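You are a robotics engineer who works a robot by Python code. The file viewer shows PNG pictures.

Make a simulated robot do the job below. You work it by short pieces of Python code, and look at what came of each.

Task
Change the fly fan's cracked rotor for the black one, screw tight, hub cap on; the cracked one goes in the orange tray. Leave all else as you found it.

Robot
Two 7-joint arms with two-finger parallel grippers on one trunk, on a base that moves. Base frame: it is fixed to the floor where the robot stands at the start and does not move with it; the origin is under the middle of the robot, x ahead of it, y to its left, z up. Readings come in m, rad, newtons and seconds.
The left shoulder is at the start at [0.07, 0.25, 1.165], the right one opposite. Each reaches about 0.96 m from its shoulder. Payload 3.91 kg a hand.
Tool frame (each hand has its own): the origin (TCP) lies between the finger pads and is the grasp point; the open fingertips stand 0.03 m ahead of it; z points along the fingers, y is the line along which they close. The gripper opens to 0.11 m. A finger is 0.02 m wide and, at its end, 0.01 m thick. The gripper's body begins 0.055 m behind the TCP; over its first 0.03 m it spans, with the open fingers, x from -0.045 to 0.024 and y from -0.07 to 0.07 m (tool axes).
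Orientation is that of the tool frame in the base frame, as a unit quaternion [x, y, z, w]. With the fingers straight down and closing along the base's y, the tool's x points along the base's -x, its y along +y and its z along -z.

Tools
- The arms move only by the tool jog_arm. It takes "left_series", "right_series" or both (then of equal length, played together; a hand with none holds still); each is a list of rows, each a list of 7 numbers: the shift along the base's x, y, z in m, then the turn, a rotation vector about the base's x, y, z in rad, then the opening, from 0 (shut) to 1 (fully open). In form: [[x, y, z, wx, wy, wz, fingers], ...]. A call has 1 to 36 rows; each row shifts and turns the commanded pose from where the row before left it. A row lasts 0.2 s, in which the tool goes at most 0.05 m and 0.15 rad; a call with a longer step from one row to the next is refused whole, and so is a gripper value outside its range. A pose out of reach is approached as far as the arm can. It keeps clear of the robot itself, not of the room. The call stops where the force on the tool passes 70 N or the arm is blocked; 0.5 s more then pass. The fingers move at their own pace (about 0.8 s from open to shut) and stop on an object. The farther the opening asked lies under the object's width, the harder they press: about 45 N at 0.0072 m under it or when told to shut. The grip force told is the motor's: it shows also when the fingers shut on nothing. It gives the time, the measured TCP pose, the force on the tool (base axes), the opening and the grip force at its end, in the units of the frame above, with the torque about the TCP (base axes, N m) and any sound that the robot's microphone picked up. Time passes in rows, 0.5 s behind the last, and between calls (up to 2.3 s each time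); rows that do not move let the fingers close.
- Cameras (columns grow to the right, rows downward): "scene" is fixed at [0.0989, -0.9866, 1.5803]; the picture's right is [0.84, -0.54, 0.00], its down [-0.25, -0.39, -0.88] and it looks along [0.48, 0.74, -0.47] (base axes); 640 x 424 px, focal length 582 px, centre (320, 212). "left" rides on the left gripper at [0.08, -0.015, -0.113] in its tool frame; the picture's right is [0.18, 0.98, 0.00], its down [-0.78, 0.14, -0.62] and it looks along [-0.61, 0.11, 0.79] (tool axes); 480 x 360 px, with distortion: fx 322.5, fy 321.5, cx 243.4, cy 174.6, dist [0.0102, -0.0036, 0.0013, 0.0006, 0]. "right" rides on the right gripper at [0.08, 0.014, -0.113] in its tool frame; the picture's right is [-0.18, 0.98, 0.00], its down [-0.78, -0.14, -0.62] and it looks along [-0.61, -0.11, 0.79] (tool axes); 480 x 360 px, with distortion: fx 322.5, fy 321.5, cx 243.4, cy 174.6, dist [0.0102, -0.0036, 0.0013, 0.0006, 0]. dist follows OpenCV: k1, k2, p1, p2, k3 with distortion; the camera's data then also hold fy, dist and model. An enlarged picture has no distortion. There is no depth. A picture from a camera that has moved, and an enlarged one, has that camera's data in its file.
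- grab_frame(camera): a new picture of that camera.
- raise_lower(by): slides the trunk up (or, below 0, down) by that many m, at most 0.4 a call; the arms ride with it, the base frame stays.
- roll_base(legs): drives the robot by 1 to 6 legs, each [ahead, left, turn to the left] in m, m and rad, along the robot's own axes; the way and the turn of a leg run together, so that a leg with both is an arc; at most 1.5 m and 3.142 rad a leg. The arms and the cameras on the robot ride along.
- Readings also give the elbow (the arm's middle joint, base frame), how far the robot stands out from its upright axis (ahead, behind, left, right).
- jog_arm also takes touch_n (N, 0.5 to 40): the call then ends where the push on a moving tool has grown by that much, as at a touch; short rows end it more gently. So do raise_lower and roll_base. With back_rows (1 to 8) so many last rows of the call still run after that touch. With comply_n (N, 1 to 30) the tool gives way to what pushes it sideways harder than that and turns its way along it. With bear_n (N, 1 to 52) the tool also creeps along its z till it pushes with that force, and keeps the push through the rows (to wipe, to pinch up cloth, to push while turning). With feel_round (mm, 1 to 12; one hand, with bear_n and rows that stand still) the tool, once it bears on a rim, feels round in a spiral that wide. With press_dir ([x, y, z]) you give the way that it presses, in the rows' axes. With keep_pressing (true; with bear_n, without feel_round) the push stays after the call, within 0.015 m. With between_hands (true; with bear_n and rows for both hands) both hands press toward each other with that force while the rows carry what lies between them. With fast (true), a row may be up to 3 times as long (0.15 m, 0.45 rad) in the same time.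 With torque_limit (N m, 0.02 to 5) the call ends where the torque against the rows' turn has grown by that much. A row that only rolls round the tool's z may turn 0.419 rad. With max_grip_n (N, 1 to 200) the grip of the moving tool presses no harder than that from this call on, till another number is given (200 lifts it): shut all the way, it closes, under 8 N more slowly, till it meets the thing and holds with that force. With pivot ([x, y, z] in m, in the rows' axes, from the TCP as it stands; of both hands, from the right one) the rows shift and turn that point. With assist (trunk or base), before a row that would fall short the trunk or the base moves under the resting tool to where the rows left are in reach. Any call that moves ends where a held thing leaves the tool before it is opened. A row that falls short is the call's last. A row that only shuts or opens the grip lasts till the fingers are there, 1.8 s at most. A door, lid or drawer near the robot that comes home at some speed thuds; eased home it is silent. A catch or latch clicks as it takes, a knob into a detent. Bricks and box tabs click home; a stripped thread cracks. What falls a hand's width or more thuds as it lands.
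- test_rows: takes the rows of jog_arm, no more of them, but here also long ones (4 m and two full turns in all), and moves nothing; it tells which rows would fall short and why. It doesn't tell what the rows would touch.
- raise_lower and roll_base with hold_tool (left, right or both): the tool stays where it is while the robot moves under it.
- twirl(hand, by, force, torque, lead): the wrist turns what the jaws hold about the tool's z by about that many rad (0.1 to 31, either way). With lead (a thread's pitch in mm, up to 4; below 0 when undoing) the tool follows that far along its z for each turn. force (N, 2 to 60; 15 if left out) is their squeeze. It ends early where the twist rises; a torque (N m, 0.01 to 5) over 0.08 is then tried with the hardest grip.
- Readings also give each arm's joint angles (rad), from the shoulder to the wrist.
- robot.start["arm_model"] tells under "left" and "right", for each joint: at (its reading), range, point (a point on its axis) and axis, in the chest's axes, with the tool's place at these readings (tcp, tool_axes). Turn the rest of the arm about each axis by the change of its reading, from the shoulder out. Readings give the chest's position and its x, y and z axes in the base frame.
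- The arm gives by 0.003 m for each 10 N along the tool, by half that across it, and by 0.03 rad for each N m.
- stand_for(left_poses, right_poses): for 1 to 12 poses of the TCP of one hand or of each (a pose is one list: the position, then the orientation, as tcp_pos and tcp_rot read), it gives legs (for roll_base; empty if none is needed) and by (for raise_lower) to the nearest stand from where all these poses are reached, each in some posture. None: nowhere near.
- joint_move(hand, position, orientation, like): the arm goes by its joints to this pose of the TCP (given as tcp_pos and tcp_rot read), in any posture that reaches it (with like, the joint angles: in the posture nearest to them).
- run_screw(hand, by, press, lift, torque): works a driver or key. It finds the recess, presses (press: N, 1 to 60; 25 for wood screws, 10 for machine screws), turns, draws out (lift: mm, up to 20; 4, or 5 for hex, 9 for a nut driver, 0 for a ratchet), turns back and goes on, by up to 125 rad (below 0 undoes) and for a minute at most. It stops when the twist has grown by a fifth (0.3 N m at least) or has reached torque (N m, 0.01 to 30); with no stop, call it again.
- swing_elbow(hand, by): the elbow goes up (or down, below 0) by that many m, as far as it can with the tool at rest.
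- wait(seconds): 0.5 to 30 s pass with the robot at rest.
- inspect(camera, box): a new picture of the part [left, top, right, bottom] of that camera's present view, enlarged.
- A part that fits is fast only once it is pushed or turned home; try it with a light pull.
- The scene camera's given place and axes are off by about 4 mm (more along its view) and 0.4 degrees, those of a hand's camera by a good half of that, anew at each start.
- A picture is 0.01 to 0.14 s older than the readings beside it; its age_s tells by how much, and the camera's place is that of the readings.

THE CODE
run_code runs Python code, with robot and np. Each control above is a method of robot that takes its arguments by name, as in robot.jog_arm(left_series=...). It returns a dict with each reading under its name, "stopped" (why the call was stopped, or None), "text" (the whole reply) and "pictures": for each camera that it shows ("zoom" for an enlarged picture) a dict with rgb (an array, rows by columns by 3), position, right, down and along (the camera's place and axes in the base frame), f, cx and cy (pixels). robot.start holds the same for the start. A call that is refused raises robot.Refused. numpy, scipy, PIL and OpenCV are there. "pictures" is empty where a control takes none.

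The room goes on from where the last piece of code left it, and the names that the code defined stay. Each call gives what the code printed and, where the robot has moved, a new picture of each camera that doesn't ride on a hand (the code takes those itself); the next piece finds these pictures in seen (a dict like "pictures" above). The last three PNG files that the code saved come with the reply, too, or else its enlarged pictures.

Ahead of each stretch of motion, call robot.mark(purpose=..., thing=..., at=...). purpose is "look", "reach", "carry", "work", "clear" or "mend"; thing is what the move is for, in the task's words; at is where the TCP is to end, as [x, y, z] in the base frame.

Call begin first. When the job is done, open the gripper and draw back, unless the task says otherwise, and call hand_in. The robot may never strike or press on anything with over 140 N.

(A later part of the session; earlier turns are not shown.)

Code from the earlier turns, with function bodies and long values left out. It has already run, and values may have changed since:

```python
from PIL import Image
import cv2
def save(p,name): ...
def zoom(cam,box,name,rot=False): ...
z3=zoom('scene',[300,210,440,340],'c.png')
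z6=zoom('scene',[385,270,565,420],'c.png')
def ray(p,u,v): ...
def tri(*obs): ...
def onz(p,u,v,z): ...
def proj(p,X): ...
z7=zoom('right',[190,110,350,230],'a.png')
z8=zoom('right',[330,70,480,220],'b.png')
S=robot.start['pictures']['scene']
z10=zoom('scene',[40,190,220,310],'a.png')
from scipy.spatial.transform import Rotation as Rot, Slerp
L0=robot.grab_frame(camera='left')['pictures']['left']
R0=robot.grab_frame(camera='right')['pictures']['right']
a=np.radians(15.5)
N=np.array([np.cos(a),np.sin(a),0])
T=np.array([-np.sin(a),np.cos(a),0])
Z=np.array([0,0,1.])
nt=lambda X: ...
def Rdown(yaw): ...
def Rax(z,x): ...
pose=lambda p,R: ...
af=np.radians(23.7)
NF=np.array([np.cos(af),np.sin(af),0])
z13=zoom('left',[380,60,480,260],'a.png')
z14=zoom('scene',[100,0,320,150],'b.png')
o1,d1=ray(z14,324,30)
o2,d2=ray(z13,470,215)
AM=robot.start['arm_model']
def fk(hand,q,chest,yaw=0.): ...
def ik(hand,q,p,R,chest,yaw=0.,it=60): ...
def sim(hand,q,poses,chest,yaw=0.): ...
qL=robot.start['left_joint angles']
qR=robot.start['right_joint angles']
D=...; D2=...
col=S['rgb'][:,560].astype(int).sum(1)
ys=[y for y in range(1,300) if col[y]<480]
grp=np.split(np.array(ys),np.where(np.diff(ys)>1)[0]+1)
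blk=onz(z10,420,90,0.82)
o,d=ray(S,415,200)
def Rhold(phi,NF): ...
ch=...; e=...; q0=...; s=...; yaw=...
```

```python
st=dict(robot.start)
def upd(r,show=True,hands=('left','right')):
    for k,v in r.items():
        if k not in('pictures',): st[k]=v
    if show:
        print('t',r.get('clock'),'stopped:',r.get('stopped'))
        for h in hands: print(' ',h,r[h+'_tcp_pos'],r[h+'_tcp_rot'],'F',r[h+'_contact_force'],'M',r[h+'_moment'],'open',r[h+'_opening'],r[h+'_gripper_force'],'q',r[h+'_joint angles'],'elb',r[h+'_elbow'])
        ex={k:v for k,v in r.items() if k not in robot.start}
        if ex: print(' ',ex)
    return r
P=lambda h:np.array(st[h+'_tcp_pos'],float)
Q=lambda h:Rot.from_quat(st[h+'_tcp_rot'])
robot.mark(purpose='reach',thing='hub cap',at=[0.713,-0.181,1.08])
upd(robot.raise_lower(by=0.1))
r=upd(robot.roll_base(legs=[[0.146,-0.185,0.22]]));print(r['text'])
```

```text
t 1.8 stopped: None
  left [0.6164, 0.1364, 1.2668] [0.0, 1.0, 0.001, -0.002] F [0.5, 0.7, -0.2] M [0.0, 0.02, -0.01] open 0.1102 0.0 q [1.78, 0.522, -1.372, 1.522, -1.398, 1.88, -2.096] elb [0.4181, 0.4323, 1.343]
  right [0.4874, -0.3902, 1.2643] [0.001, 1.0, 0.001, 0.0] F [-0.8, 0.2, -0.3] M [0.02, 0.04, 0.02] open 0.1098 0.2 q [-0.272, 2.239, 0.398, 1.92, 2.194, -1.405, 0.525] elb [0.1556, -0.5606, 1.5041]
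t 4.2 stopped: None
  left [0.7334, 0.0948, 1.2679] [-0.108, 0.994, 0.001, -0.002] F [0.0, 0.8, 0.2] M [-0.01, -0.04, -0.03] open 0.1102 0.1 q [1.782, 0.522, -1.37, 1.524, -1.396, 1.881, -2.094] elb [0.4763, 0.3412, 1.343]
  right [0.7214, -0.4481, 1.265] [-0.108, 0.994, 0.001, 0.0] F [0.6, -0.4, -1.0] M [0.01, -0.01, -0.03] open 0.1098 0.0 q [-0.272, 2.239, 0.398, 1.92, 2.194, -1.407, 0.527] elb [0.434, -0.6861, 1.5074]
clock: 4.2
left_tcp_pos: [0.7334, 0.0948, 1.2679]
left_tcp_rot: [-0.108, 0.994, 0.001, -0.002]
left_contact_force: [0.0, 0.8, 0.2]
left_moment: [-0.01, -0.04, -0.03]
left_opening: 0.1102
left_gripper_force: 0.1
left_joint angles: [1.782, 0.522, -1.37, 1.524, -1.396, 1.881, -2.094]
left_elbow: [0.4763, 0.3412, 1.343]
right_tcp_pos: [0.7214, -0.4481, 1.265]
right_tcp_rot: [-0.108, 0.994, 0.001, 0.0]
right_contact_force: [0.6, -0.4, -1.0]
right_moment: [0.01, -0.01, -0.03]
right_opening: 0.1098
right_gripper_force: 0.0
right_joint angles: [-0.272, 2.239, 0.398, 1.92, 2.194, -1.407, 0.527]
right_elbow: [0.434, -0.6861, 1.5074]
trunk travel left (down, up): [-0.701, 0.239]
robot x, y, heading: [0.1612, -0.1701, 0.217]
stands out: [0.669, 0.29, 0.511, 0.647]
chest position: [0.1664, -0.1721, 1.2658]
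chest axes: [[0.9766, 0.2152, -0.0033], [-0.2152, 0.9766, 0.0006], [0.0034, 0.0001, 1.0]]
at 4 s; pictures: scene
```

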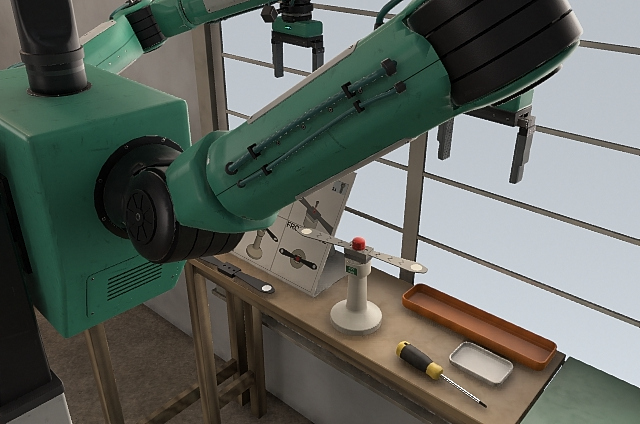

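```python
s1=zoom('scene',[330,232,390,282],'a.png')
s2=zoom('scene',[290,215,440,340],'b.png')
R1=robot.grab_frame(camera='right')['pictures']['right'];L1=robot.grab_frame(camera='left')['pictures']['left']
Image.fromarray(np.hstack([L1['rgb'],R1['rgb']])).save('c.png')
ch,yaw=np.array(st['chest position']),0.217
q0,e=ik('right',[1.5,0.6,-1.5,1.9,1.5,-1.6,-0.5],np.array([0.713,-0.181,1.08]),Rdown(af+np.pi/2),ch,yaw,200);print(q0,e)
for s in np.linspace(0,1,8):
    t,Rt,pts,_=fk('right',np.array(qR)*(1-s)+q0*s,ch,yaw);print(nt(t),Rt[:,2],nt(pts[3]),nt(pts[5]))
```

```text
[ 1.5168  0.6386 -1.499   1.8967  1.5459 -1.6224 -0.5116] 3.8876699804240425e-06
[ 0.5709 -0.6233  1.2702] [ 0.0066  0.0014 -1.    ] [ 0.2352 -0.7756  1.5068] [ 0.5697 -0.6232  1.4602]
[ 0.5379 -0.708   1.2417] [ 0.0285  0.1125 -0.9933] [ 0.1694 -0.8239  1.4392] [ 0.527  -0.7271  1.4304]
[ 0.5225 -0.7363  1.1811] [ 0.0094  0.2438 -0.9698] [ 0.1455 -0.8536  1.3503] [ 0.5084 -0.7805  1.3654]
[ 0.5367 -0.708   1.1165] [-0.0462  0.3548 -0.9338] [ 0.1686 -0.863   1.2624] [ 0.5272 -0.7754  1.2939]
[ 0.5712 -0.6352  1.0725] [-0.1231  0.3999 -0.9083] [ 0.2324 -0.8515  1.1975] [ 0.5735 -0.7147  1.245 ]
[ 0.6065 -0.5385  1.0574] [-0.1798  0.3501 -0.9193] [ 0.321  -0.8197  1.1715] [ 0.6217 -0.6117  1.2321]
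[ 0.6288 -0.4415  1.064 ] [-0.1551  0.2061 -0.9662] [ 0.4131 -0.7691  1.191 ] [ 0.6468 -0.4872  1.2476]
[ 0.6387 -0.365   1.08  ] [-0.  0. -1.] [ 0.487  -0.7025  1.2514] [ 0.6388 -0.365   1.27  ]
at 4 s; pictures: a.png, b.png, c.png
```

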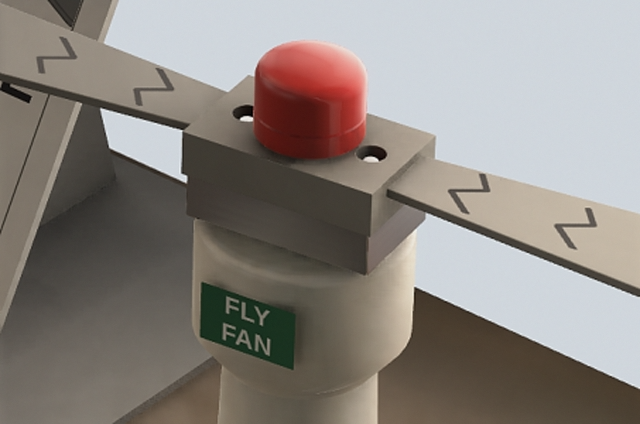

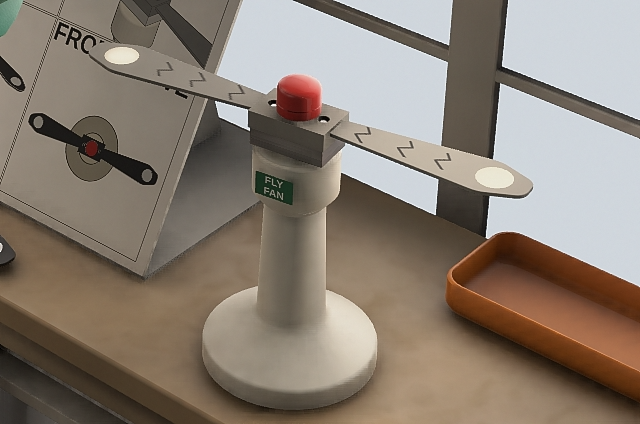

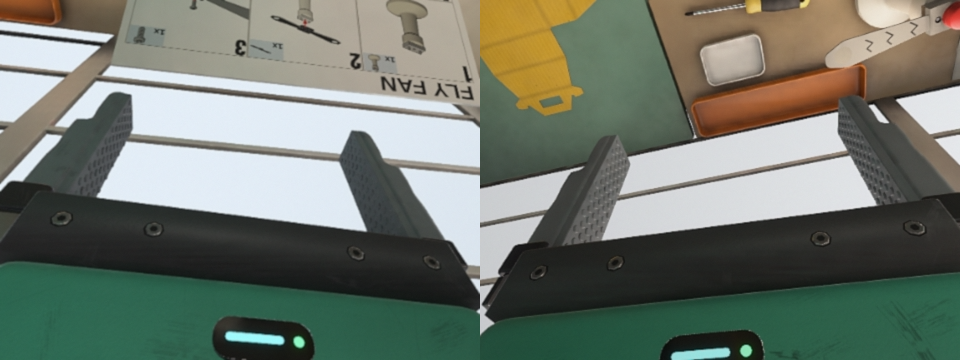

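```python
RG=Rdown(af+np.pi/2)
robot.mark(purpose='reach',thing='hub cap',at=[0.714,-0.179,1.06])
r=upd(robot.joint_move(hand='right',position=[0.714,-0.179,1.06],orientation=[float(v) for v in RG.as_quat()],like=[float(v) for v in q0]))
def grab(c,name=None):
    r=robot.grab_frame(camera=c);p=r['pictures'][c]
    if name: save(p,name)
    return p
def zat(cam,X,w,name):
    p=grab(cam);u,v=proj(p,X);H,W=p['rgb'].shape[:2];h=w*H/W
    l=int(round(np.clip(u-w/2,0,W-w)));t=int(round(np.clip(v-h/2,0,H-h)))
    return zoom(cam,[l,t,l+int(w),min(H,t+int(round(h)))],name)
R2=grab('right','a.png')
r2=zat('right',[0.714,-0.179,0.965],110,'b.png')
```

```text
t 9.2 stopped: None
  left [0.7345, 0.0946, 1.2678] [-0.108, 0.994, 0.0, -0.001] F [-0.9, -0.1, 0.6] M [-0.02, -0.03, 0.0] open 0.1102 0.0 q [1.782, 0.524, -1.37, 1.525, -1.396, 1.881, -2.093] elb [0.4768, 0.3426, 1.3442]
  right [0.7141, -0.1784, 1.059] [0.837, -0.547, 0.001, 0.001] F [-0.1, -0.3, 0.0] M [0.02, -0.02, 0.02] open 0.1098 0.0 q [1.466, 0.635, -1.477, 1.908, 1.496, -1.628, -0.499] elb [0.659, -0.5466, 1.2352]
at 9 s; pictures: scene, a.png, b.png
```

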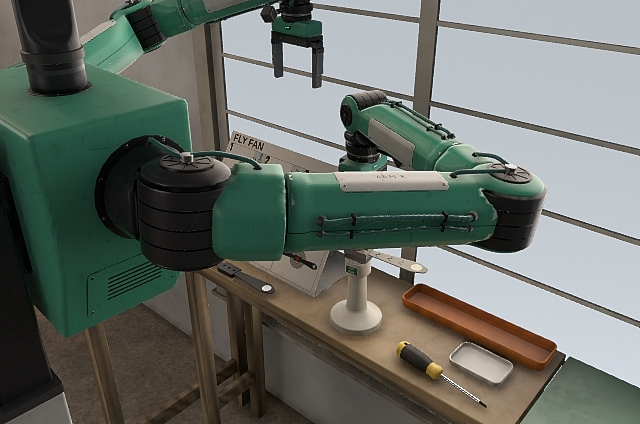

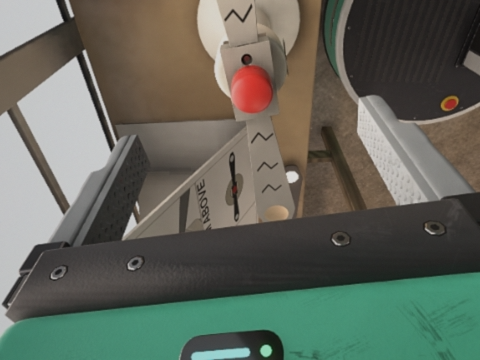

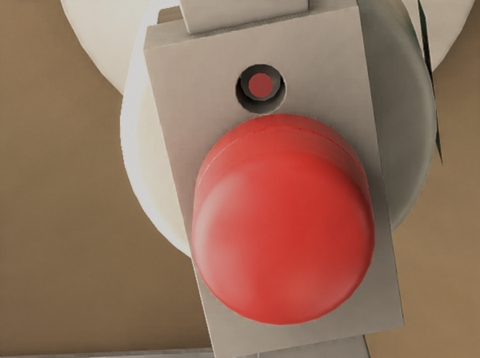

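```python
for nme,o in dict(FR=[(r2,357,6),(s1,372,195)],BR=[(r2,144,50),(s1,435,137)],FL=[(r2,403,327),(s1,182,133)],hole=[(r2,261,89),(s1,372,153)]).items(): print(nme,tri(*o))
r3=zat('right',[0.714,-0.179,0.955],170,'a.png')
for z in [0.958,0.961,0.964]:
    c=[onz(r2,*q,z) for q in [(357,6),(144,50),(403,327),(261,89)]]
    print(z,np.linalg.norm(c[0]-c[1]),np.linalg.norm(c[0]-c[2]),(c[1]+c[2])/2,c[3],np.degrees(np.arctan2(*(c[2]-c[0])[1::-1])))
    c=[onz(s1,*q,z) for q in [(372,195),(435,137),(182,133),(372,153),(246,113)]]
    print('  ',np.linalg.norm(c[0]-c[1]),np.linalg.norm(c[0]-c[2]),(c[1]+c[2])/2,np.linalg.norm(c[3]-c[4]),np.degrees(np.arctan2(*(c[2]-c[0])[1::-1])))
```

```text
FR (array([ 0.7061, -0.21  ,  0.9644]), [0.0033979782725576126, 0.003397978272557573])
BR (array([ 0.7343, -0.1971,  0.9641]), [0.003549324321923121, 0.0035493243219231604])
FL (array([ 0.6847, -0.1643,  0.9655]), [0.0029788454417304456, 0.002978845441730334])
hole (array([ 0.7166, -0.196 ,  0.9652]), [0.0034459435963388138, 0.0034459435963390054])
0.958 0.031911914201270215 0.052599895340453236 [ 0.7065 -0.1752  0.958 ] [ 0.7137 -0.1909  0.958 ] 114.58657455318357
   0.031197712160106476 0.05202431684047531 [ 0.7172 -0.1755  0.958 ] 0.03462003777377659 114.55263277861535
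0.961 0.03146475986869762 0.051862858040026515 [ 0.7069 -0.1764  0.961 ] [ 0.714  -0.1919  0.961 ] 114.58657455318361
   0.03104731341917706 0.05177351666287381 [ 0.7142 -0.1794  0.961 ] 0.03445314059665731 114.55263277861538
0.964 0.031017605536124912 0.051125820739599745 [ 0.7072 -0.1775  0.964 ] [ 0.7142 -0.1928  0.964 ] 114.58657455318354
   0.030896914678247706 0.05152271648527231 [ 0.7112 -0.1833  0.964 ] 0.034286243419538086 114.5526327786154
at 9 s; pictures: a.png
```

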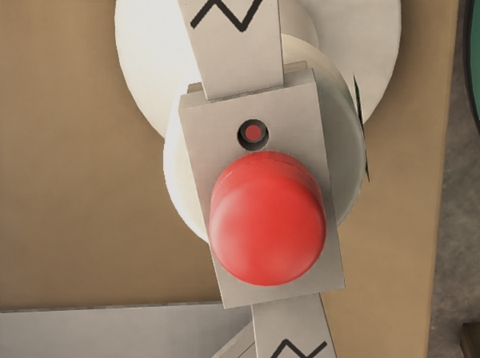

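```python
def tw(h,x): return P(h)+Q(h).apply(x)
def overlay(p,pts,name,col=(0,255,0)):
    im=p['rgb'].copy()
    for X in pts:
        u,v=proj(p,X); cv2.drawMarker(im,(int(round(u)),int(round(v))),col,cv2.MARKER_CROSS,9,1)
    Image.fromarray(im).save(name)
f1=zat('right',tw('right',[0,-0.055,0.02]),100,'a.png')
f2=zat('right',tw('right',[0,0.055,0.02]),100,'b.png')
for f,s,n in [(f1,-1,'a.png'),(f2,1,'b.png')]:
    pts=[tw('right',[x,s*0.0549,0.03]) for x in(0.01,-0.01)];overlay(f,pts,n);print([proj(f,X) for X in pts])
print(Q('right').inv().apply(f1['position']-P('right')))
```

```text
[array([230.5326,  49.2489]), array([298.7637, 200.0357])]
[array([215.1903,  42.6562]), array([210.2728, 217.5747])]
[ 0.0809  0.016  -0.1129]
at 9 s; pictures: a.png, b.png
```

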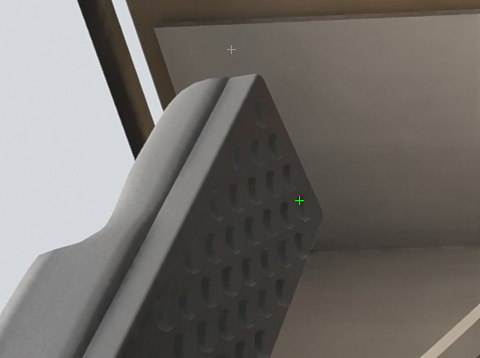

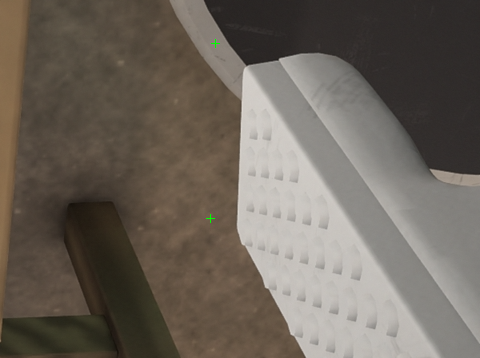

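```python
from scipy.optimize import least_squares
def corr(p,x):
    q=dict(p);C=np.c_[p['right'],p['down'],p['along']]
    q['position']=np.array(p['position'])+C@x[:3]
    C2=C@Rot.from_rotvec(x[3:6]).as_matrix()
    q['right'],q['down'],q['along']=C2.T
    return q
fobs=[(f1,tw('right',[0.01,-0.0549,0.03]),(260,72)),(f1,tw('right',[-0.01,-0.0549,0.03]),(325,218)),(f2,tw('right',[0.01,0.0549,0.03]),(244,66)),(f2,tw('right',[-0.01,0.0549,0.03]),(239,240))]
def res(x): return np.r_[np.concatenate([(proj(corr(p,x),X)-uv)/3 for p,X,uv in fobs]),x[:3]/0.0023,x[3:]/0.004]
o=least_squares(res,np.zeros(6),x_scale=0.001);CR=o.x;print(CR,res(CR))
p=corr(r2,CR)
for nme,o in dict(FR=[(p,357,6),(s1,372,195)],BR=[(p,144,50),(s1,435,137)],FL=[(p,403,327),(s1,182,133)],hole=[(p,261,89),(s1,372,153)]).items(): print(nme,tri(*o))
p=corr(r3,CR)
for z in [0.961,0.964]:
    c=[onz(p,*q,z) for q in [(315,81),(179,109),(344,288),(224,308)]];print(z,np.mean(c,0),np.linalg.norm(c[0]-c[1]),np.linalg.norm(c[0]-c[2]))
# heights from scene picture
def zon(p,u,v,X):
    o,d=ray(p,u,v);s=((np.array(X[:2])-o[:2])@d[:2])/(d[:2]@d[:2]);return o+s*d
FR=onz(s1,372,195,0.963);C=(onz(s1,435,137,0.963)+onz(s1,182,133,0.963))/2
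print('hub bottom',zon(s1,371,238,FR),'plate bottom',zon(s1,366,274,FR+[0,0.001,0]))
print('cap dia',np.linalg.norm(zon(s1,254,100,C)-zon(s1,367,100,C)),'cap top',zon(s1,311,63,C),'housing',np.linalg.norm(zon(s1,191,290,C)-zon(s1,414,290,C)))
p=corr(r2,CR);print('cap top',onz(p,283,237,0.977))
print('window',[nt(onz(corr(R2,CR),*q,z)) for q,z in [((75,60),0.779),((82,75),0.779),((40,160),0.9)]])
```

```text
[-0.0027 -0.0021 -0.0002  0.0009 -0.0017 -0.0006] [-0.1868 -0.4872  0.1994  0.5649  0.2328  0.0625 -0.4121 -0.2337 -1.1667
 -0.9176 -0.0908  0.2226 -0.4153 -0.1549]
FR (array([ 0.7084, -0.2098,  0.9628]), [0.0016973543458351243, 0.001697354345835259])
BR (array([ 0.7366, -0.1969,  0.9626]), [0.001837819740824908, 0.001837819740825081])
FL (array([ 0.687 , -0.1635,  0.9633]), [0.0013569910357397233, 0.0013569910357398346])
hole (array([ 0.7189, -0.1957,  0.9636]), [0.0017478831702392524, 0.001747883170239548])
0.961 [ 0.7106 -0.1782  0.961 ] 0.031154892720599504 0.05181611856873757
0.964 [ 0.7109 -0.1794  0.964 ] 0.03070976673335502 0.0510757950137849
hub bottom [ 0.709  -0.212   0.9511] plate bottom [ 0.7088 -0.2108  0.9405]
cap dia 0.026842666083816736 cap top [ 0.7122 -0.182   0.983 ] housing 0.054092735366229
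cap top [ 0.7107 -0.1785  0.977 ]
window [array([ 0.8475, -0.3256,  0.779 ]), array([ 0.8454, -0.307 ,  0.779 ]), array([ 0.8554, -0.2634,  0.9   ])]
at 9 s; pictures: none, as the robot has not moved
```

```python
from scipy.ndimage import gaussian_filter1d
grip={'left':1.0,'right':1.0}
def plan(h,wps,v=0.04,w=0.13,n=None,blend=0.5):
    # wps: list of (pos,R,opening in m or None); one flowing path, eased at both ends
    ps=[P(h)];Rs=[Q(h)];gs=[grip[h]]
    for p,R,g in wps:
        ps.append(ps[-1] if p is None else np.array(p,float));Rs.append(Rs[-1] if R is None else R);gs.append(gs[-1] if g is None else g/0.11)
    L=[max(np.linalg.norm(ps[i+1]-ps[i])/v,(Rs[i+1]*Rs[i].inv()).magnitude()/w,0.05) for i in range(len(wps))]
    s=np.r_[0,np.cumsum(L)]
    if n is None: n=max(2,int(np.ceil(s[-1]+(1.9 if s[-1]>2 else 1))))
    vel=np.ones(n)
    if n>=4: vel[[0,-1]]=0.35;vel[[1,-2]]=0.75
    elif n==3: vel[[0,-1]]=0.5
    u=np.r_[0,np.cumsum(vel)];u=np.clip(u/u[-1]*s[-1],0,s[-1])
    pp=np.array([np.interp(u,s,np.array(ps)[:,k]) for k in range(3)]).T
    RR=Slerp(s,Rot.concatenate(Rs))(u);gg=np.interp(u,s,gs)
    return [[float(x) for x in np.r_[pp[i+1]-pp[i],(RR[i+1]*RR[i].inv()).as_rotvec(),np.clip(gg[i+1],0,1)]] for i in range(n)]
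def run(h,rows,show=True,**kw):
    r=robot.jog_arm(**{h+'_series':rows},**kw);grip[h]=rows[-1][6];upd(r,show,(h,));return r
def go(h,wps,v=0.04,w=0.13,n=None,**kw): return run(h,plan(h,wps,v,w,n),**kw)
def row(d=(0,0,0),w=(0,0,0),g=0.): return [float(x) for x in list(d)+list(w)+[g]]
fl=lambda x:[float(v) for v in x]
af=np.radians(24.57);NF=np.array([np.cos(af),np.sin(af),0]);TF=np.cross(Z,NF);RG=Rdown(af+np.pi/2)
HUB=np.array([0.7108,-0.1788,0.9625])
robot.mark(purpose='reach',thing='hub cap',at=fl(HUB+Z*0.034))
go('right',[(HUB+Z*0.034,RG,0.045)],v=0.025)
r4=zat('right',HUB+Z*0.005,170,'a.png');P4=P('right');Q4=Q('right')
```

```text
t 10.7 stopped: None
  right [0.7089, -0.1815, 0.9979] [0.842, -0.54, 0.0, -0.002] F [-0.3, 0.0, 0.1] M [-0.01, 0.03, -0.01] open 0.0457 0.1 q [1.372, 0.642, -1.525, 1.906, 1.389, -1.548, -0.522] elb [0.6505, -0.5493, 1.1997]
  {"right joints allow a turn about the tool's z of": [3.665, -2.443]}
at 11 s; pictures: scene, a.png
```

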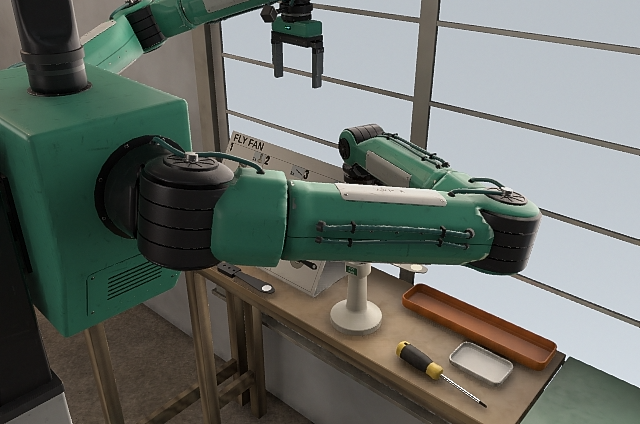

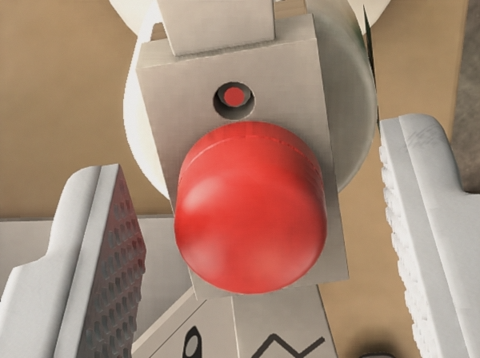

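```python
p=corr(r4,CR)
for z in [0.961,0.964]:
    c=[onz(p,*q,z) for q in [(316,38),(139,71),(349,279),(196,301)]];print(z,np.mean(c,0),np.linalg.norm(c[0]-c[1]),np.linalg.norm(c[0]-c[2]),Q('right').inv().apply(np.mean(c,0)-P('right')))
print(Q('right').inv().apply(r4['position']-P('right')))
print([proj(p,tw('right',[x,s*0.0457/2,0.03])) for s in(-1,1) for x in(0.01,-0.01)])
r=robot.grab_frame(camera='right');print(r['text'])
```

```text
0.961 [ 0.711  -0.1766  0.961 ] 0.031179933597190863 0.05181146554073438 [-0.0035 -0.0039  0.0369]
0.964 [ 0.7115 -0.1783  0.964 ] 0.030550753558459487 0.05076596171392114 [-0.0018 -0.0036  0.0339]
[ 0.0799  0.0134 -0.1131]
[array([132.278 , 154.3419]), array([159.0905, 246.4066]), array([390.83  , 112.1461]), array([399.6769, 210.0899])]
taken
at 11 s; pictures: none, as the robot has not moved
```

```python
def nominal(h):
    s=1 if h=='right' else -1;az=s*np.radians(10.3);t=np.radians(38)
    r_=np.array([-np.sin(az),np.cos(az),0]);u=np.array([np.cos(az),np.sin(az),0])
    al=-np.sin(t)*u+np.cos(t)*Z;return np.array([0.08,s*0.0145,-0.113]),np.c_[r_,np.cross(al,r_),al]
def intool(p,h):
    q=dict(p);o,C=nominal(h);q['position']=o;q['right'],q['down'],q['along']=C.T;return q
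def toolpose(p,h):
    o,C=nominal(h);R=Rot.from_matrix(np.c_[p['right'],p['down'],p['along']]@C.T);return p['position']-R.apply(o),R
for p in [R0,R1,R2,r4]:
    t,R=toolpose(p,'right');print(t,R.as_quat())
for p in [L0,L1]:
    t,R=toolpose(p,'left');print(t,R.as_quat())
fobs=[(f1,[0.01,-0.055,0.03],(260,72)),(f1,[-0.01,-0.055,0.03],(325,218)),(f2,[0.01,0.055,0.03],(244,66)),(f2,[-0.01,0.055,0.03],(239,240)),
 (r4,[0.01,-0.0228,0.03],(119,162)),(r4,[-0.01,-0.0228,0.03],(146,251)),(r4,[0.01,0.0228,0.03],(378,119)),(r4,[-0.01,0.0228,0.03],(388,215))]
def res(x): return np.r_[np.concatenate([(proj(corr(intool(p,'right'),x),X)-uv)/3 for p,X,uv in fobs]),x[:3]/0.0023,x[3:]/0.004]
CR=least_squares(res,np.zeros(6),x_scale=0.001).x;print(CR,res(CR))
CAL={'right':CR,'left':np.zeros(6)}
TC=lambda p,h='right':corr(intool(p,h),CAL[h])
WC=lambda p,h='right':corr(p,CAL[h])
for z in [0.961,0.964]:
    print(np.mean([onz(WC(r3),*q,z) for q in [(315,81),(179,109),(344,288),(224,308)]],0),np.mean([onz(WC(r4),*q,z) for q in [(316,38),(139,71),(349,279),(196,301)]],0))
for z in [0.034,0.0355,0.037]: print(np.mean([onz(TC(r4),*q,z) for q in [(316,38),(139,71),(349,279),(196,301)]],0))
```

```text
[ 0.4859 -0.3894  1.1658] [ 0.0004  1.     -0.0001 -0.0002]
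[ 0.7202 -0.4484  1.266 ] [-0.108   0.9942  0.0011 -0.0002]
[ 0.7133 -0.1798  1.0589] [ 0.8371 -0.547   0.0014  0.0006]
[ 0.7098 -0.181   0.998 ] [ 0.842  -0.5395  0.0002 -0.0019]
[0.6144 0.136  1.167 ] [ 0.0004  1.      0.0002 -0.0007]
[0.732  0.0937 1.2677] [-0.1082  0.9941  0.0016 -0.0017]
[-0.0016 -0.003  -0.001   0.0012 -0.0013 -0.001 ] [-0.4378 -0.6213 -0.0723  0.4074  0.2565 -0.1869 -0.4147 -0.5416  0.6857
 -0.1117  0.85    0.5849 -0.2518  0.3191 -0.3167  0.608  -0.6956 -1.3011
 -0.4263  0.2948 -0.3297 -0.2474]
[ 0.7098 -0.1797  0.961 ] [ 0.7102 -0.178   0.961 ]
[ 0.7101 -0.1808  0.964 ] [ 0.7107 -0.1797  0.964 ]
[-0.0007 -0.0012  0.034 ]
[-0.0016 -0.0013  0.0355]
[-0.0025 -0.0015  0.037 ]
at 11 s; pictures: none, as the robot has not moved
```

```python
d=Q('right').apply([-0.0016,-0.0013,0.001])
run('right',[row(d,g=0.33),row(g=0)],max_grip_n=35)
r5=zat('right',HUB+Z*0.005,170,'a.png');CAP_T=toolpose(r5,'right');print(CAP_T[0])
b0=zoom('scene',[325,290,390,340],'b.png')
robot.mark(purpose='work',thing='hub cap',at=fl(P('right')+Z*0.006))
run('right',[row(Z*0.002)]*3+[row()]*2)
r6=zat('right',HUB+Z*0.011,170,'b.png')
b1=zoom('scene',[325,290,390,340],'c.png')
Image.fromarray(np.hstack([b0['rgb'],b1['rgb']])).save('c.png')
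```

```text
t 11.8 stopped: None
  right [0.7111, -0.178, 0.9975] [0.841, -0.541, -0.002, 0.0] F [0.2, 0.3, 0.7] M [0.0, 0.03, -0.02] open 0.0256 31.0 q [1.37, 0.635, -1.525, 1.895, 1.393, -1.55, -0.524] elb [0.6538, -0.5486, 1.1995]
  {"right joints allow a turn about the tool's z of": [3.665, -2.443], 'heard': 'pop'}
[ 0.7115 -0.1787  0.9983]
t 12.9 stopped: None
  right [0.7107, -0.1782, 1.0017] [0.841, -0.541, -0.001, -0.001] F [0.0, 0.3, 1.5] M [-0.01, 0.0, 0.0] open 0.0256 30.9 q [1.377, 0.635, -1.518, 1.901, 1.401, -1.557, -0.522] elb [0.6514, -0.5457, 1.201]
  {'left_mean force': [0.24, 0.01, -0.15], 'right_mean force': [-0.14, -0.26, 0.22], "right joints allow a turn about the tool's z of": [3.491, -2.443]}
at 13 s; pictures: scene, a.png, b.png, c.png
```

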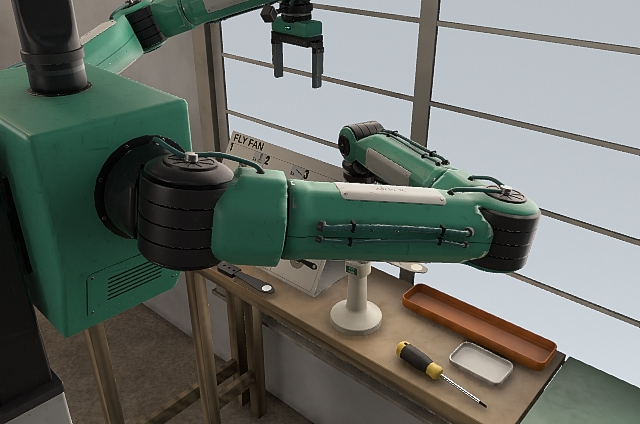

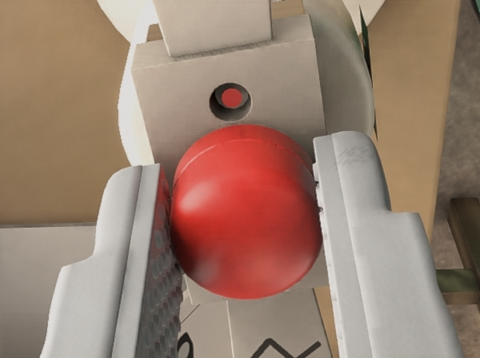

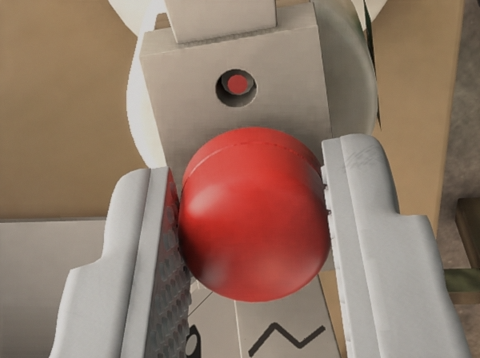

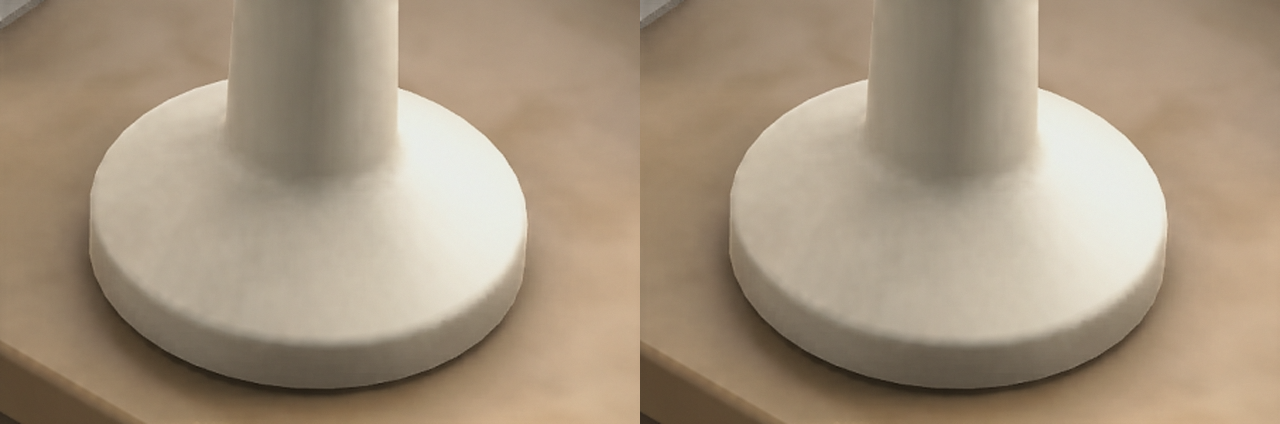

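```python
GT,e=tri((WC(z7),201,249),(z6,338,259));print(GT,e,onz(WC(z7),201,249,0.791),onz(WC(R1),253,61,0.791))
robot.mark(purpose='carry',thing='hub cap',at=[0.833,-0.427,0.818])
go('right',[(P('right')+Z*0.055,None,None)],v=0.03)
R3=grab('right','a.png');r7=zat('right',HUB,100,'b.png')
```

```text
[ 0.8344 -0.4276  0.7864] [0.002231728738347733, 0.002231728738347725] [ 0.8274 -0.4269  0.791 ] [ 0.831  -0.4287  0.791 ]
t 13.9 stopped: None
  right [0.7096, -0.176, 1.0582] [0.841, -0.541, -0.002, 0.0] F [-1.5, -0.9, 0.3] M [0.01, -0.02, -0.02] open 0.0256 31.1 q [1.459, 0.634, -1.475, 1.918, 1.496, -1.627, -0.506] elb [0.657, -0.5465, 1.2302]
  {"right joints allow a turn about the tool's z of": [3.491, -2.443]}
at 14 s; pictures: scene, a.png, b.png
```

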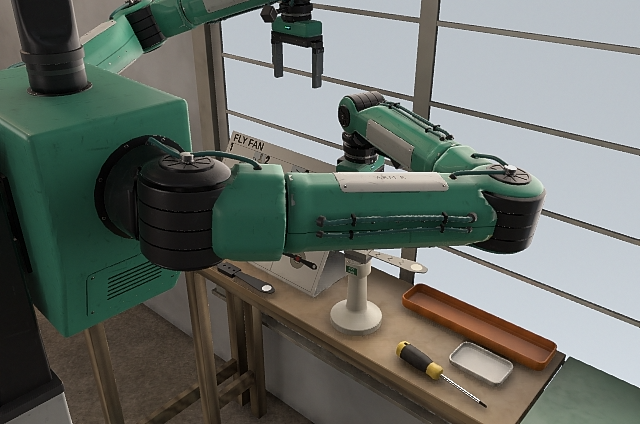

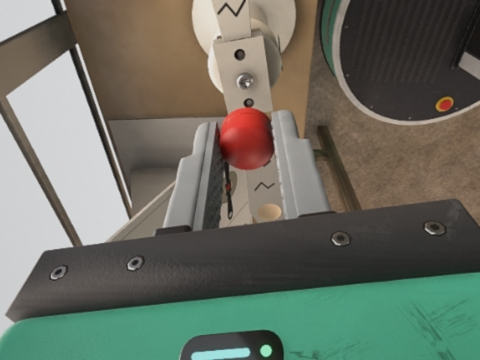

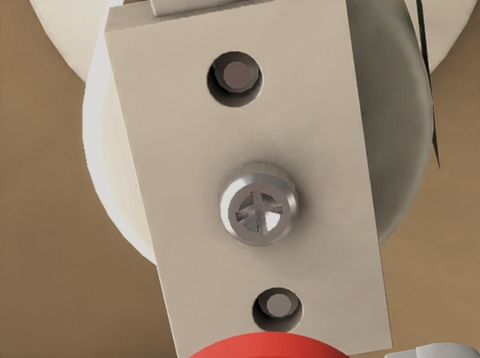

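```python
RT=Rdown(a+np.pi/2)
go('right',[([0.80,-0.365,1.045],None,None),([0.829,-0.422,0.99],RT,None),([0.831,-0.428,0.828],RT,None)])
R4=grab('right','a.png')
r=run('right',[row(-Z*0.003)]*7,touch_n=3);print(r['text'][:300])
r8=zat('right',tw('right',[0,0,0.035]),300,'b.png')
```

```text
t 17.7 stopped: None
  right [0.8349, -0.4284, 0.8274] [0.796, -0.605, -0.001, 0.0] F [-0.5, 0.0, 0.8] M [0.03, 0.0, 0.0] open 0.0256 30.6 q [1.143, 0.944, -1.583, 1.471, 1.342, -1.189, -1.052] elb [0.574, -0.6574, 1.1594]
  {"right joints allow a turn about the tool's z of": [4.014, -1.92]}
t 19.3 stopped: stopped in row 5 (right hand): the force on the tool changed by as much as was asked; the commanded pose now lies on the row's line, as far along as the tool got
  right [0.8328, -0.4289, 0.8172] [0.796, -0.605, -0.001, 0.0] F [0.3, -1.4, 0.9] M [0.0, -0.01, 0.02] open 0.0256 30.9 q [1.126, 0.937, -1.583, 1.456, 1.335, -1.173, -1.058] elb [0.5745, -0.6525, 1.1559]
  {"right joints allow a turn about the tool's z of": [4.014, -1.92], 'stopped in row 5 (right hand)': "the force on the tool changed by as much as was asked; the commanded pose now lies on the row's line, as far along as the tool got"}
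clock: 19.3
left_tcp_pos: [0.7328, 0.0938, 1.2681]
left_tcp_rot: [-0.108, 0.994, 0.001, -0.002]
left_contact_force: [0.8, -0.1, -0.2]
left_moment: [0.03, -0.01, -0.01]
left_opening: 0.1102
left_gripper_force: 0.0
left_joint angles: [1.782, 0.522, -1.37, 1.524, -1.396, 1.881, -2.094]
left_elbow: [0.4
at 19 s; pictures: scene, a.png, b.png
```

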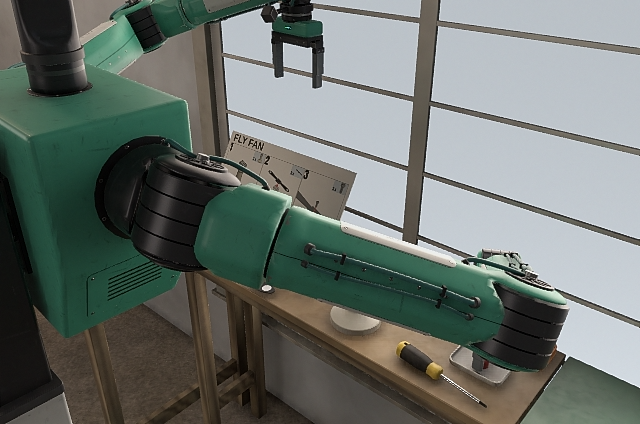

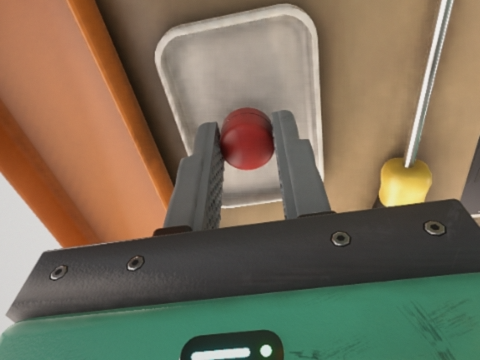

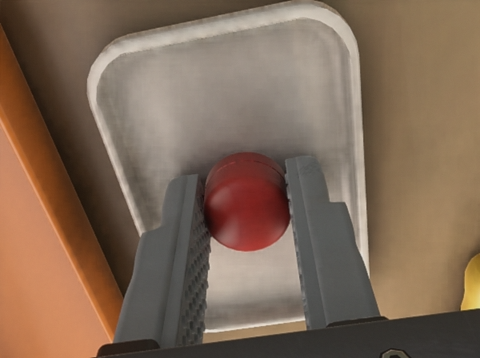

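```python
CAP_TRAY=toolpose(r8,'right');print(CAP_TRAY[0])
print('collar',onz(WC(R4),409,166,0.790),onz(WC(R4),446,2,0.786),onz(WC(z7),200,139,0.79),onz(WC(z7),52,180,0.782),onz(WC(z7),366,93,0.795))
robot.mark(purpose='clear',thing='hub cap',at=fl(P('right')+Z*0.05))
run('right',[row(g=0.038/0.11)],show=False)
RD=Rdown(0.205+np.pi/2)
robot.mark(purpose='reach',thing='screwdriver',at=[0.737,-0.402,0.812])
go('right',[(P('right')+Z*0.04,None,None),([0.80,-0.42,0.885],None,None),([0.737,-0.402,0.875],RD,0.05)])
R5=grab('right','a.png');r9=zat('right',[0.735,-0.39,0.792],230,'b.png')
s3=zoom('scene',[385,335,495,415],'c.png')
```

```text
[ 0.8325 -0.4295  0.8163]
collar [ 0.7383 -0.4105  0.79  ] [ 0.7551 -0.4925  0.786 ] [ 0.7391 -0.4137  0.79  ] [ 0.7594 -0.5136  0.782 ] [ 0.7206 -0.3119  0.795 ]
t 21.7 stopped: None
  right [0.7365, -0.4018, 0.8749] [0.777, -0.63, 0.001, -0.004] F [-0.3, 0.3, 0.8] M [0.01, -0.04, -0.03] open 0.0505 0.1 q [1.154, 1.089, -1.587, 1.874, 1.253, -1.258, -0.724] elb [0.5387, -0.6998, 1.1827]
  {"right joints allow a turn about the tool's z of": [3.84, -2.269]}
at 22 s; pictures: scene, a.png, b.png, c.png
```

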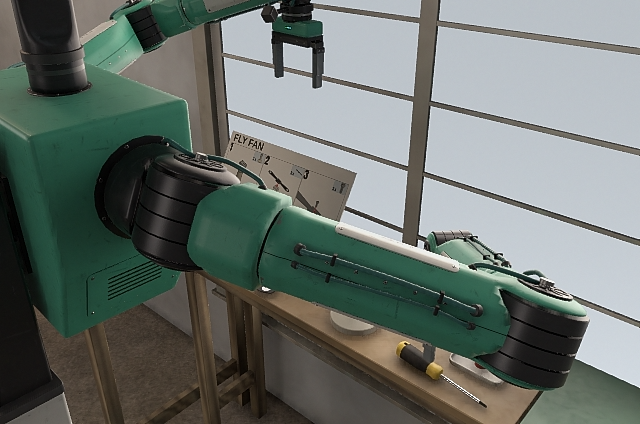

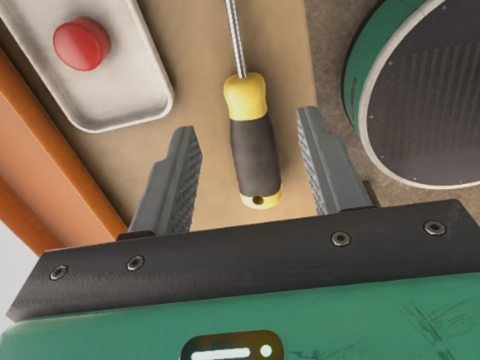

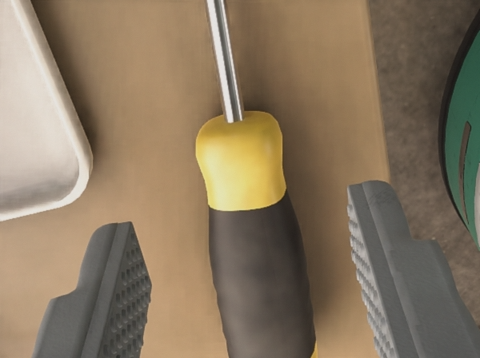

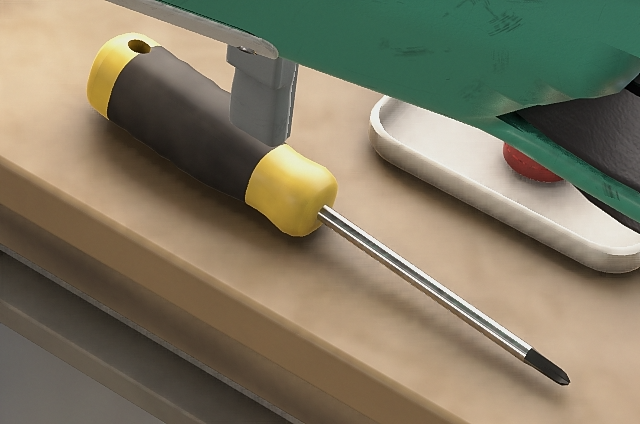

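```python
# scene camera offset from points seen by the hand camera
pairs=[((WC(r2),357,6),(s1,372,195)),((WC(r2),144,50),(s1,435,137)),((WC(r4),316,38),(s1,372,195)),((WC(r4),349,279),(s1,182,133)),((WC(r9),235,119),(s3,324,212)),((WC(z7),52,180),(s3,568,381)),((WC(z7),346,116),(s3,139,46)),((WC(R5),258,200),(s3,139,46)),((WC(z8),414,42),(z3,132,284))]
def sd(o1,o2):
    (a1,d1),(a2,d2)=ray(*o1),ray(*o2);n=np.cross(d1,d2);return (a1-a2)@n/np.linalg.norm(n)
def res(x): return np.r_[[sd(h,(corr(s[0],x),)+s[1:])/0.001 for h,s in pairs],x[:3]/0.004,x[3:]/0.007]
CAL['scene']=least_squares(res,np.zeros(6),x_scale=0.001).x;print(CAL['scene'],res(CAL['scene']))
SC=lambda p:WC(p,'scene')
for h,s in pairs: print(tri(h,(SC(s[0]),)+s[1:]))
print('collar',tri((WC(r9),235,119),(WC(R4),409,164),(WC(z7),200,139)))
for z in [0.793]:
    print([onz(WC(R5),*q,z) for q in [(230,1),(242,75),(251,115),(262,206)]])
    print('widths',[np.linalg.norm(onz(WC(r9),*u,z)-onz(WC(r9),*v,z)) for u,v in [((196,150),(282,138)),((208,200),(286,188)),((213,280),(304,266)),((209,20),(228,17))]])
```

```text
[-0.0015 -0.     -0.0016 -0.0009 -0.002  -0.002 ] [ 0.0352 -0.1213 -0.4496 -0.48   -0.049   0.2006 -0.1196  0.9117  0.4015
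 -0.3692 -0.0037 -0.3984 -0.1258 -0.2825 -0.2896]
(array([ 0.7062, -0.2096,  0.9616]), [1.7611690600211133e-05, 1.7611690600015e-05])
(array([ 0.7346, -0.1966,  0.9614]), [6.064117739881664e-05, 6.064117739900329e-05])
(array([ 0.7068, -0.2085,  0.9609]), [0.0002248067612795866, 0.0002248067612792999])
(array([ 0.6852, -0.1614,  0.9609]), [0.000240014969324426, 0.0002400149693244652])
(array([ 0.739 , -0.4126,  0.7899]), [2.4498813902016504e-05, 2.4498813902190373e-05])
(array([ 0.757 , -0.5127,  0.7852]), [0.00010029961498281781, 0.00010029961498293229])
(array([ 0.7241, -0.3262,  0.8106]), [5.9803752072963046e-05, 5.980375207284586e-05])
(array([ 0.7251, -0.3256,  0.8092]), [0.0004558731528491561, 0.0004558731528490105])
(array([ 0.6716, -0.0618,  0.7812]), [0.00020072807243407516, 0.00020072807243401187])
collar (array([ 0.7391, -0.413 ,  0.7907]), [0.00011762050856342298, 0.0007121417804623871, 0.0007416985931278416])
[array([ 0.7468, -0.4548,  0.793 ]), array([ 0.7393, -0.4146,  0.793 ]), array([ 0.7327, -0.3876,  0.793 ]), array([ 0.7201, -0.3048,  0.793 ])]
widths [np.float64(0.026245305843062505), np.float64(0.025064596735632338), np.float64(0.031795354535269396), np.float64(0.005189544191591681)]
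at 22 s; pictures: none, as the robot has not moved
```

```python
ad=0.178;TD=np.array([-np.sin(ad),np.cos(ad),0]);RD=Rdown(ad+np.pi/2)
DG=np.array([0.7391,-0.413,0.8115])+TD*0.016
robot.mark(purpose='reach',thing='screwdriver',at=fl(DG))
go('right',[(DG,RD,0.046)],v=0.025)
run('right',[row(g=0)],max_grip_n=200)
R6=grab('right','a.png');DRV_T=toolpose(R6,'right');print(DRV_T[0])
```

```text
t 23.0 stopped: None
  right [0.7382, -0.3982, 0.8098] [0.767, -0.642, -0.002, 0.001] F [0.4, 0.5, 0.4] M [-0.03, 0.01, -0.02] open 0.048 0.0 q [1.061, 1.018, -1.607, 1.763, 1.197, -1.173, -0.702] elb [0.5494, -0.6824, 1.1557]
  {"right joints allow a turn about the tool's z of": [3.84, -2.269]}
t 23.8 stopped: None
  right [0.7384, -0.3975, 0.8106] [0.767, -0.642, 0.0, 0.001] F [0.0, 1.3, 0.4] M [0.0, 0.01, 0.04] open 0.0263 45.4 q [1.061, 1.018, -1.607, 1.765, 1.194, -1.175, -0.698] elb [0.5494, -0.6824, 1.1557]
  {'left_mean force': [0.17, -0.01, -0.16], 'right_mean force': [-0.22, 0.06, 0.29], "right joints allow a turn about the tool's z of": [3.84, -2.269]}
[ 0.7379 -0.3984  0.8113]
at 24 s; pictures: scene, a.png
```

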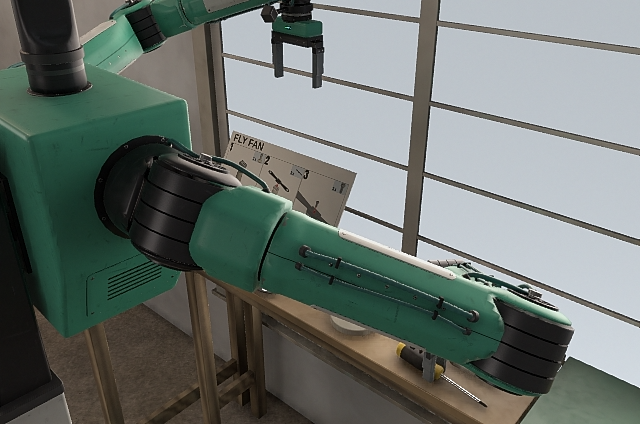

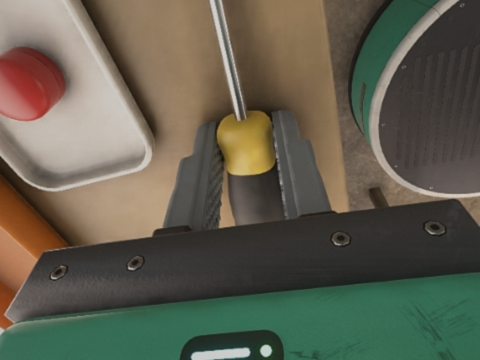

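```python
ND=np.array([np.cos(ad),np.sin(ad),0])
g1=zat('left',tw('left',[0,-0.055,0.02]),100,'a.png')
g2=zat('left',tw('left',[0,0.055,0.02]),100,'b.png')
d0=zoom('right',[130,0,370,180],'c.png')
print([proj(intool(g,'left'),[x,s*0.055,0.03]) for g,s in[(g1,-1),(g2,1)] for x in(0.01,-0.01)])
HO=0.585*N-0.50*T+1.12*Z
RHO=Rot.from_rotvec(ND*np.radians(41.5))*RD
Dv=-(TD+Z)/np.sqrt(2)
ax0=HO+RHO.apply([0,0,0.02])
RL=Rax(Dv,-ND);PL=ax0-Dv*0.15
def both(lw,rw,v=0.04,w=0.13):
    n=max(len(plan('left',lw,v,w)),len(plan('right',rw,v,w)))
    return plan('left',lw,v,w,n),plan('right',rw,v,w,n)
lr,rr=both([(PL,RL,0.06)],[(P('right')+Z*0.04,None,None),(P('right')+Z*0.23-N*0.04,None,None),(HO,RHO,None)])
print(HO,PL,len(lr),robot.test_rows(left_series=lr+[row(Dv*0.047,g=.5)]*2,right_series=rr+[row()]*2)['text'])
```

```text
[array([273.9894,  44.511 ]), array([279.9907, 220.9404]), array([251.2133,  48.8619]), array([183.2229, 200.8545])]
[ 0.6973 -0.3255  1.12  ] [ 0.6762 -0.208   1.2111] 14 every row is in reach
at 24 s; pictures: scene, a.png, b.png, c.png
```

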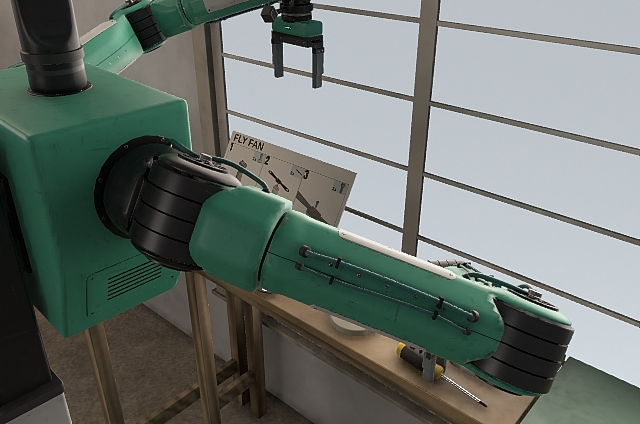

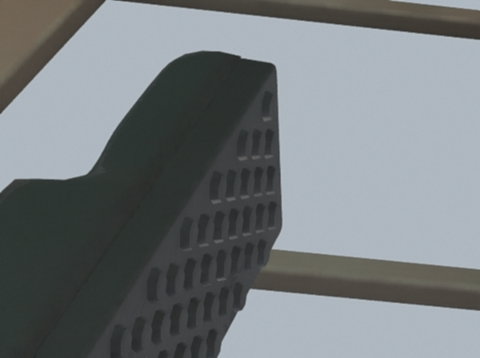

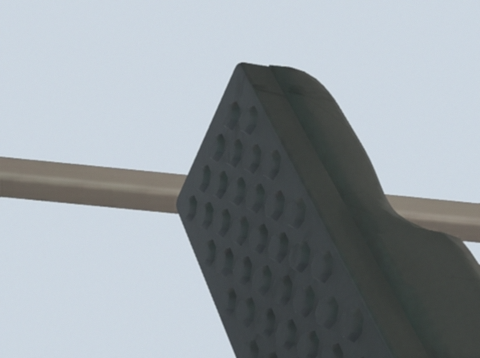

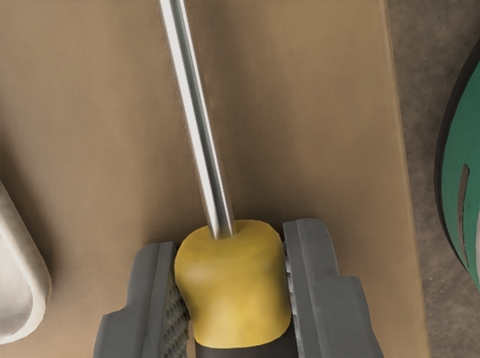

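```python
lobs=[(g1,[0.01,-0.055,0.03],(276,63)),(g1,[-0.01,-0.055,0.03],(282,233)),(g2,[0.01,0.055,0.03],(241,61)),(g2,[-0.01,0.055,0.03],(176,205))]
def res(x): return np.r_[np.concatenate([(proj(corr(intool(p,'left'),x),X)-uv)/3 for p,X,uv in lobs]),x[:3]/0.0023,x[3:]/0.004]
CAL['left']=least_squares(res,np.zeros(6),x_scale=0.001).x;print(CAL['left'],res(CAL['left']))
def run2(lr,rr,**kw):
    r=robot.jog_arm(left_series=lr,right_series=rr,**kw);grip['left']=lr[-1][6];grip['right']=rr[-1][6];upd(r);return r
robot.mark(purpose='carry',thing='screwdriver',at=fl(HO))
run2(lr,rr)
L2=grab('left','a.png');d1=zoom('right',[130,0,370,180],'b.png')
s4=zat('scene',HO+Z*0.02,200,'c.png')
```

```text
[ 0.0004 -0.001  -0.0019 -0.0003 -0.0002  0.0027] [ 0.0488 -0.7776  0.1193  0.3065  0.1174 -0.6761 -0.2859  1.2321  0.1663
 -0.4378 -0.8318 -0.0791 -0.0589  0.6794]
t 27.8 stopped: None
  left [0.6756, -0.2091, 1.2099] [-0.085, 0.92, -0.382, 0.034] F [0.6, 0.3, -0.2] M [-0.02, -0.01, 0.0] open 0.0616 0.1 q [1.548, 0.297, -1.325, 1.822, -1.468, 1.025, -1.66] elb [0.5341, 0.2668, 1.2609]
  right [0.6959, -0.3241, 1.1221] [0.718, -0.601, -0.269, -0.227] F [0.0, -0.9, -1.4] M [0.01, 0.0, 0.01] open 0.0261 45.3 q [1.34, 1.285, -1.293, 2.063, 2.063, -1.14, -0.862] elb [0.4917, -0.7439, 1.2369]
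  {"left joints allow a turn about the tool's z of": [1.222, -6.283], "right joints allow a turn about the tool's z of": [3.84, -2.094]}
at 28 s; pictures: scene, a.png, b.png, c.png
```

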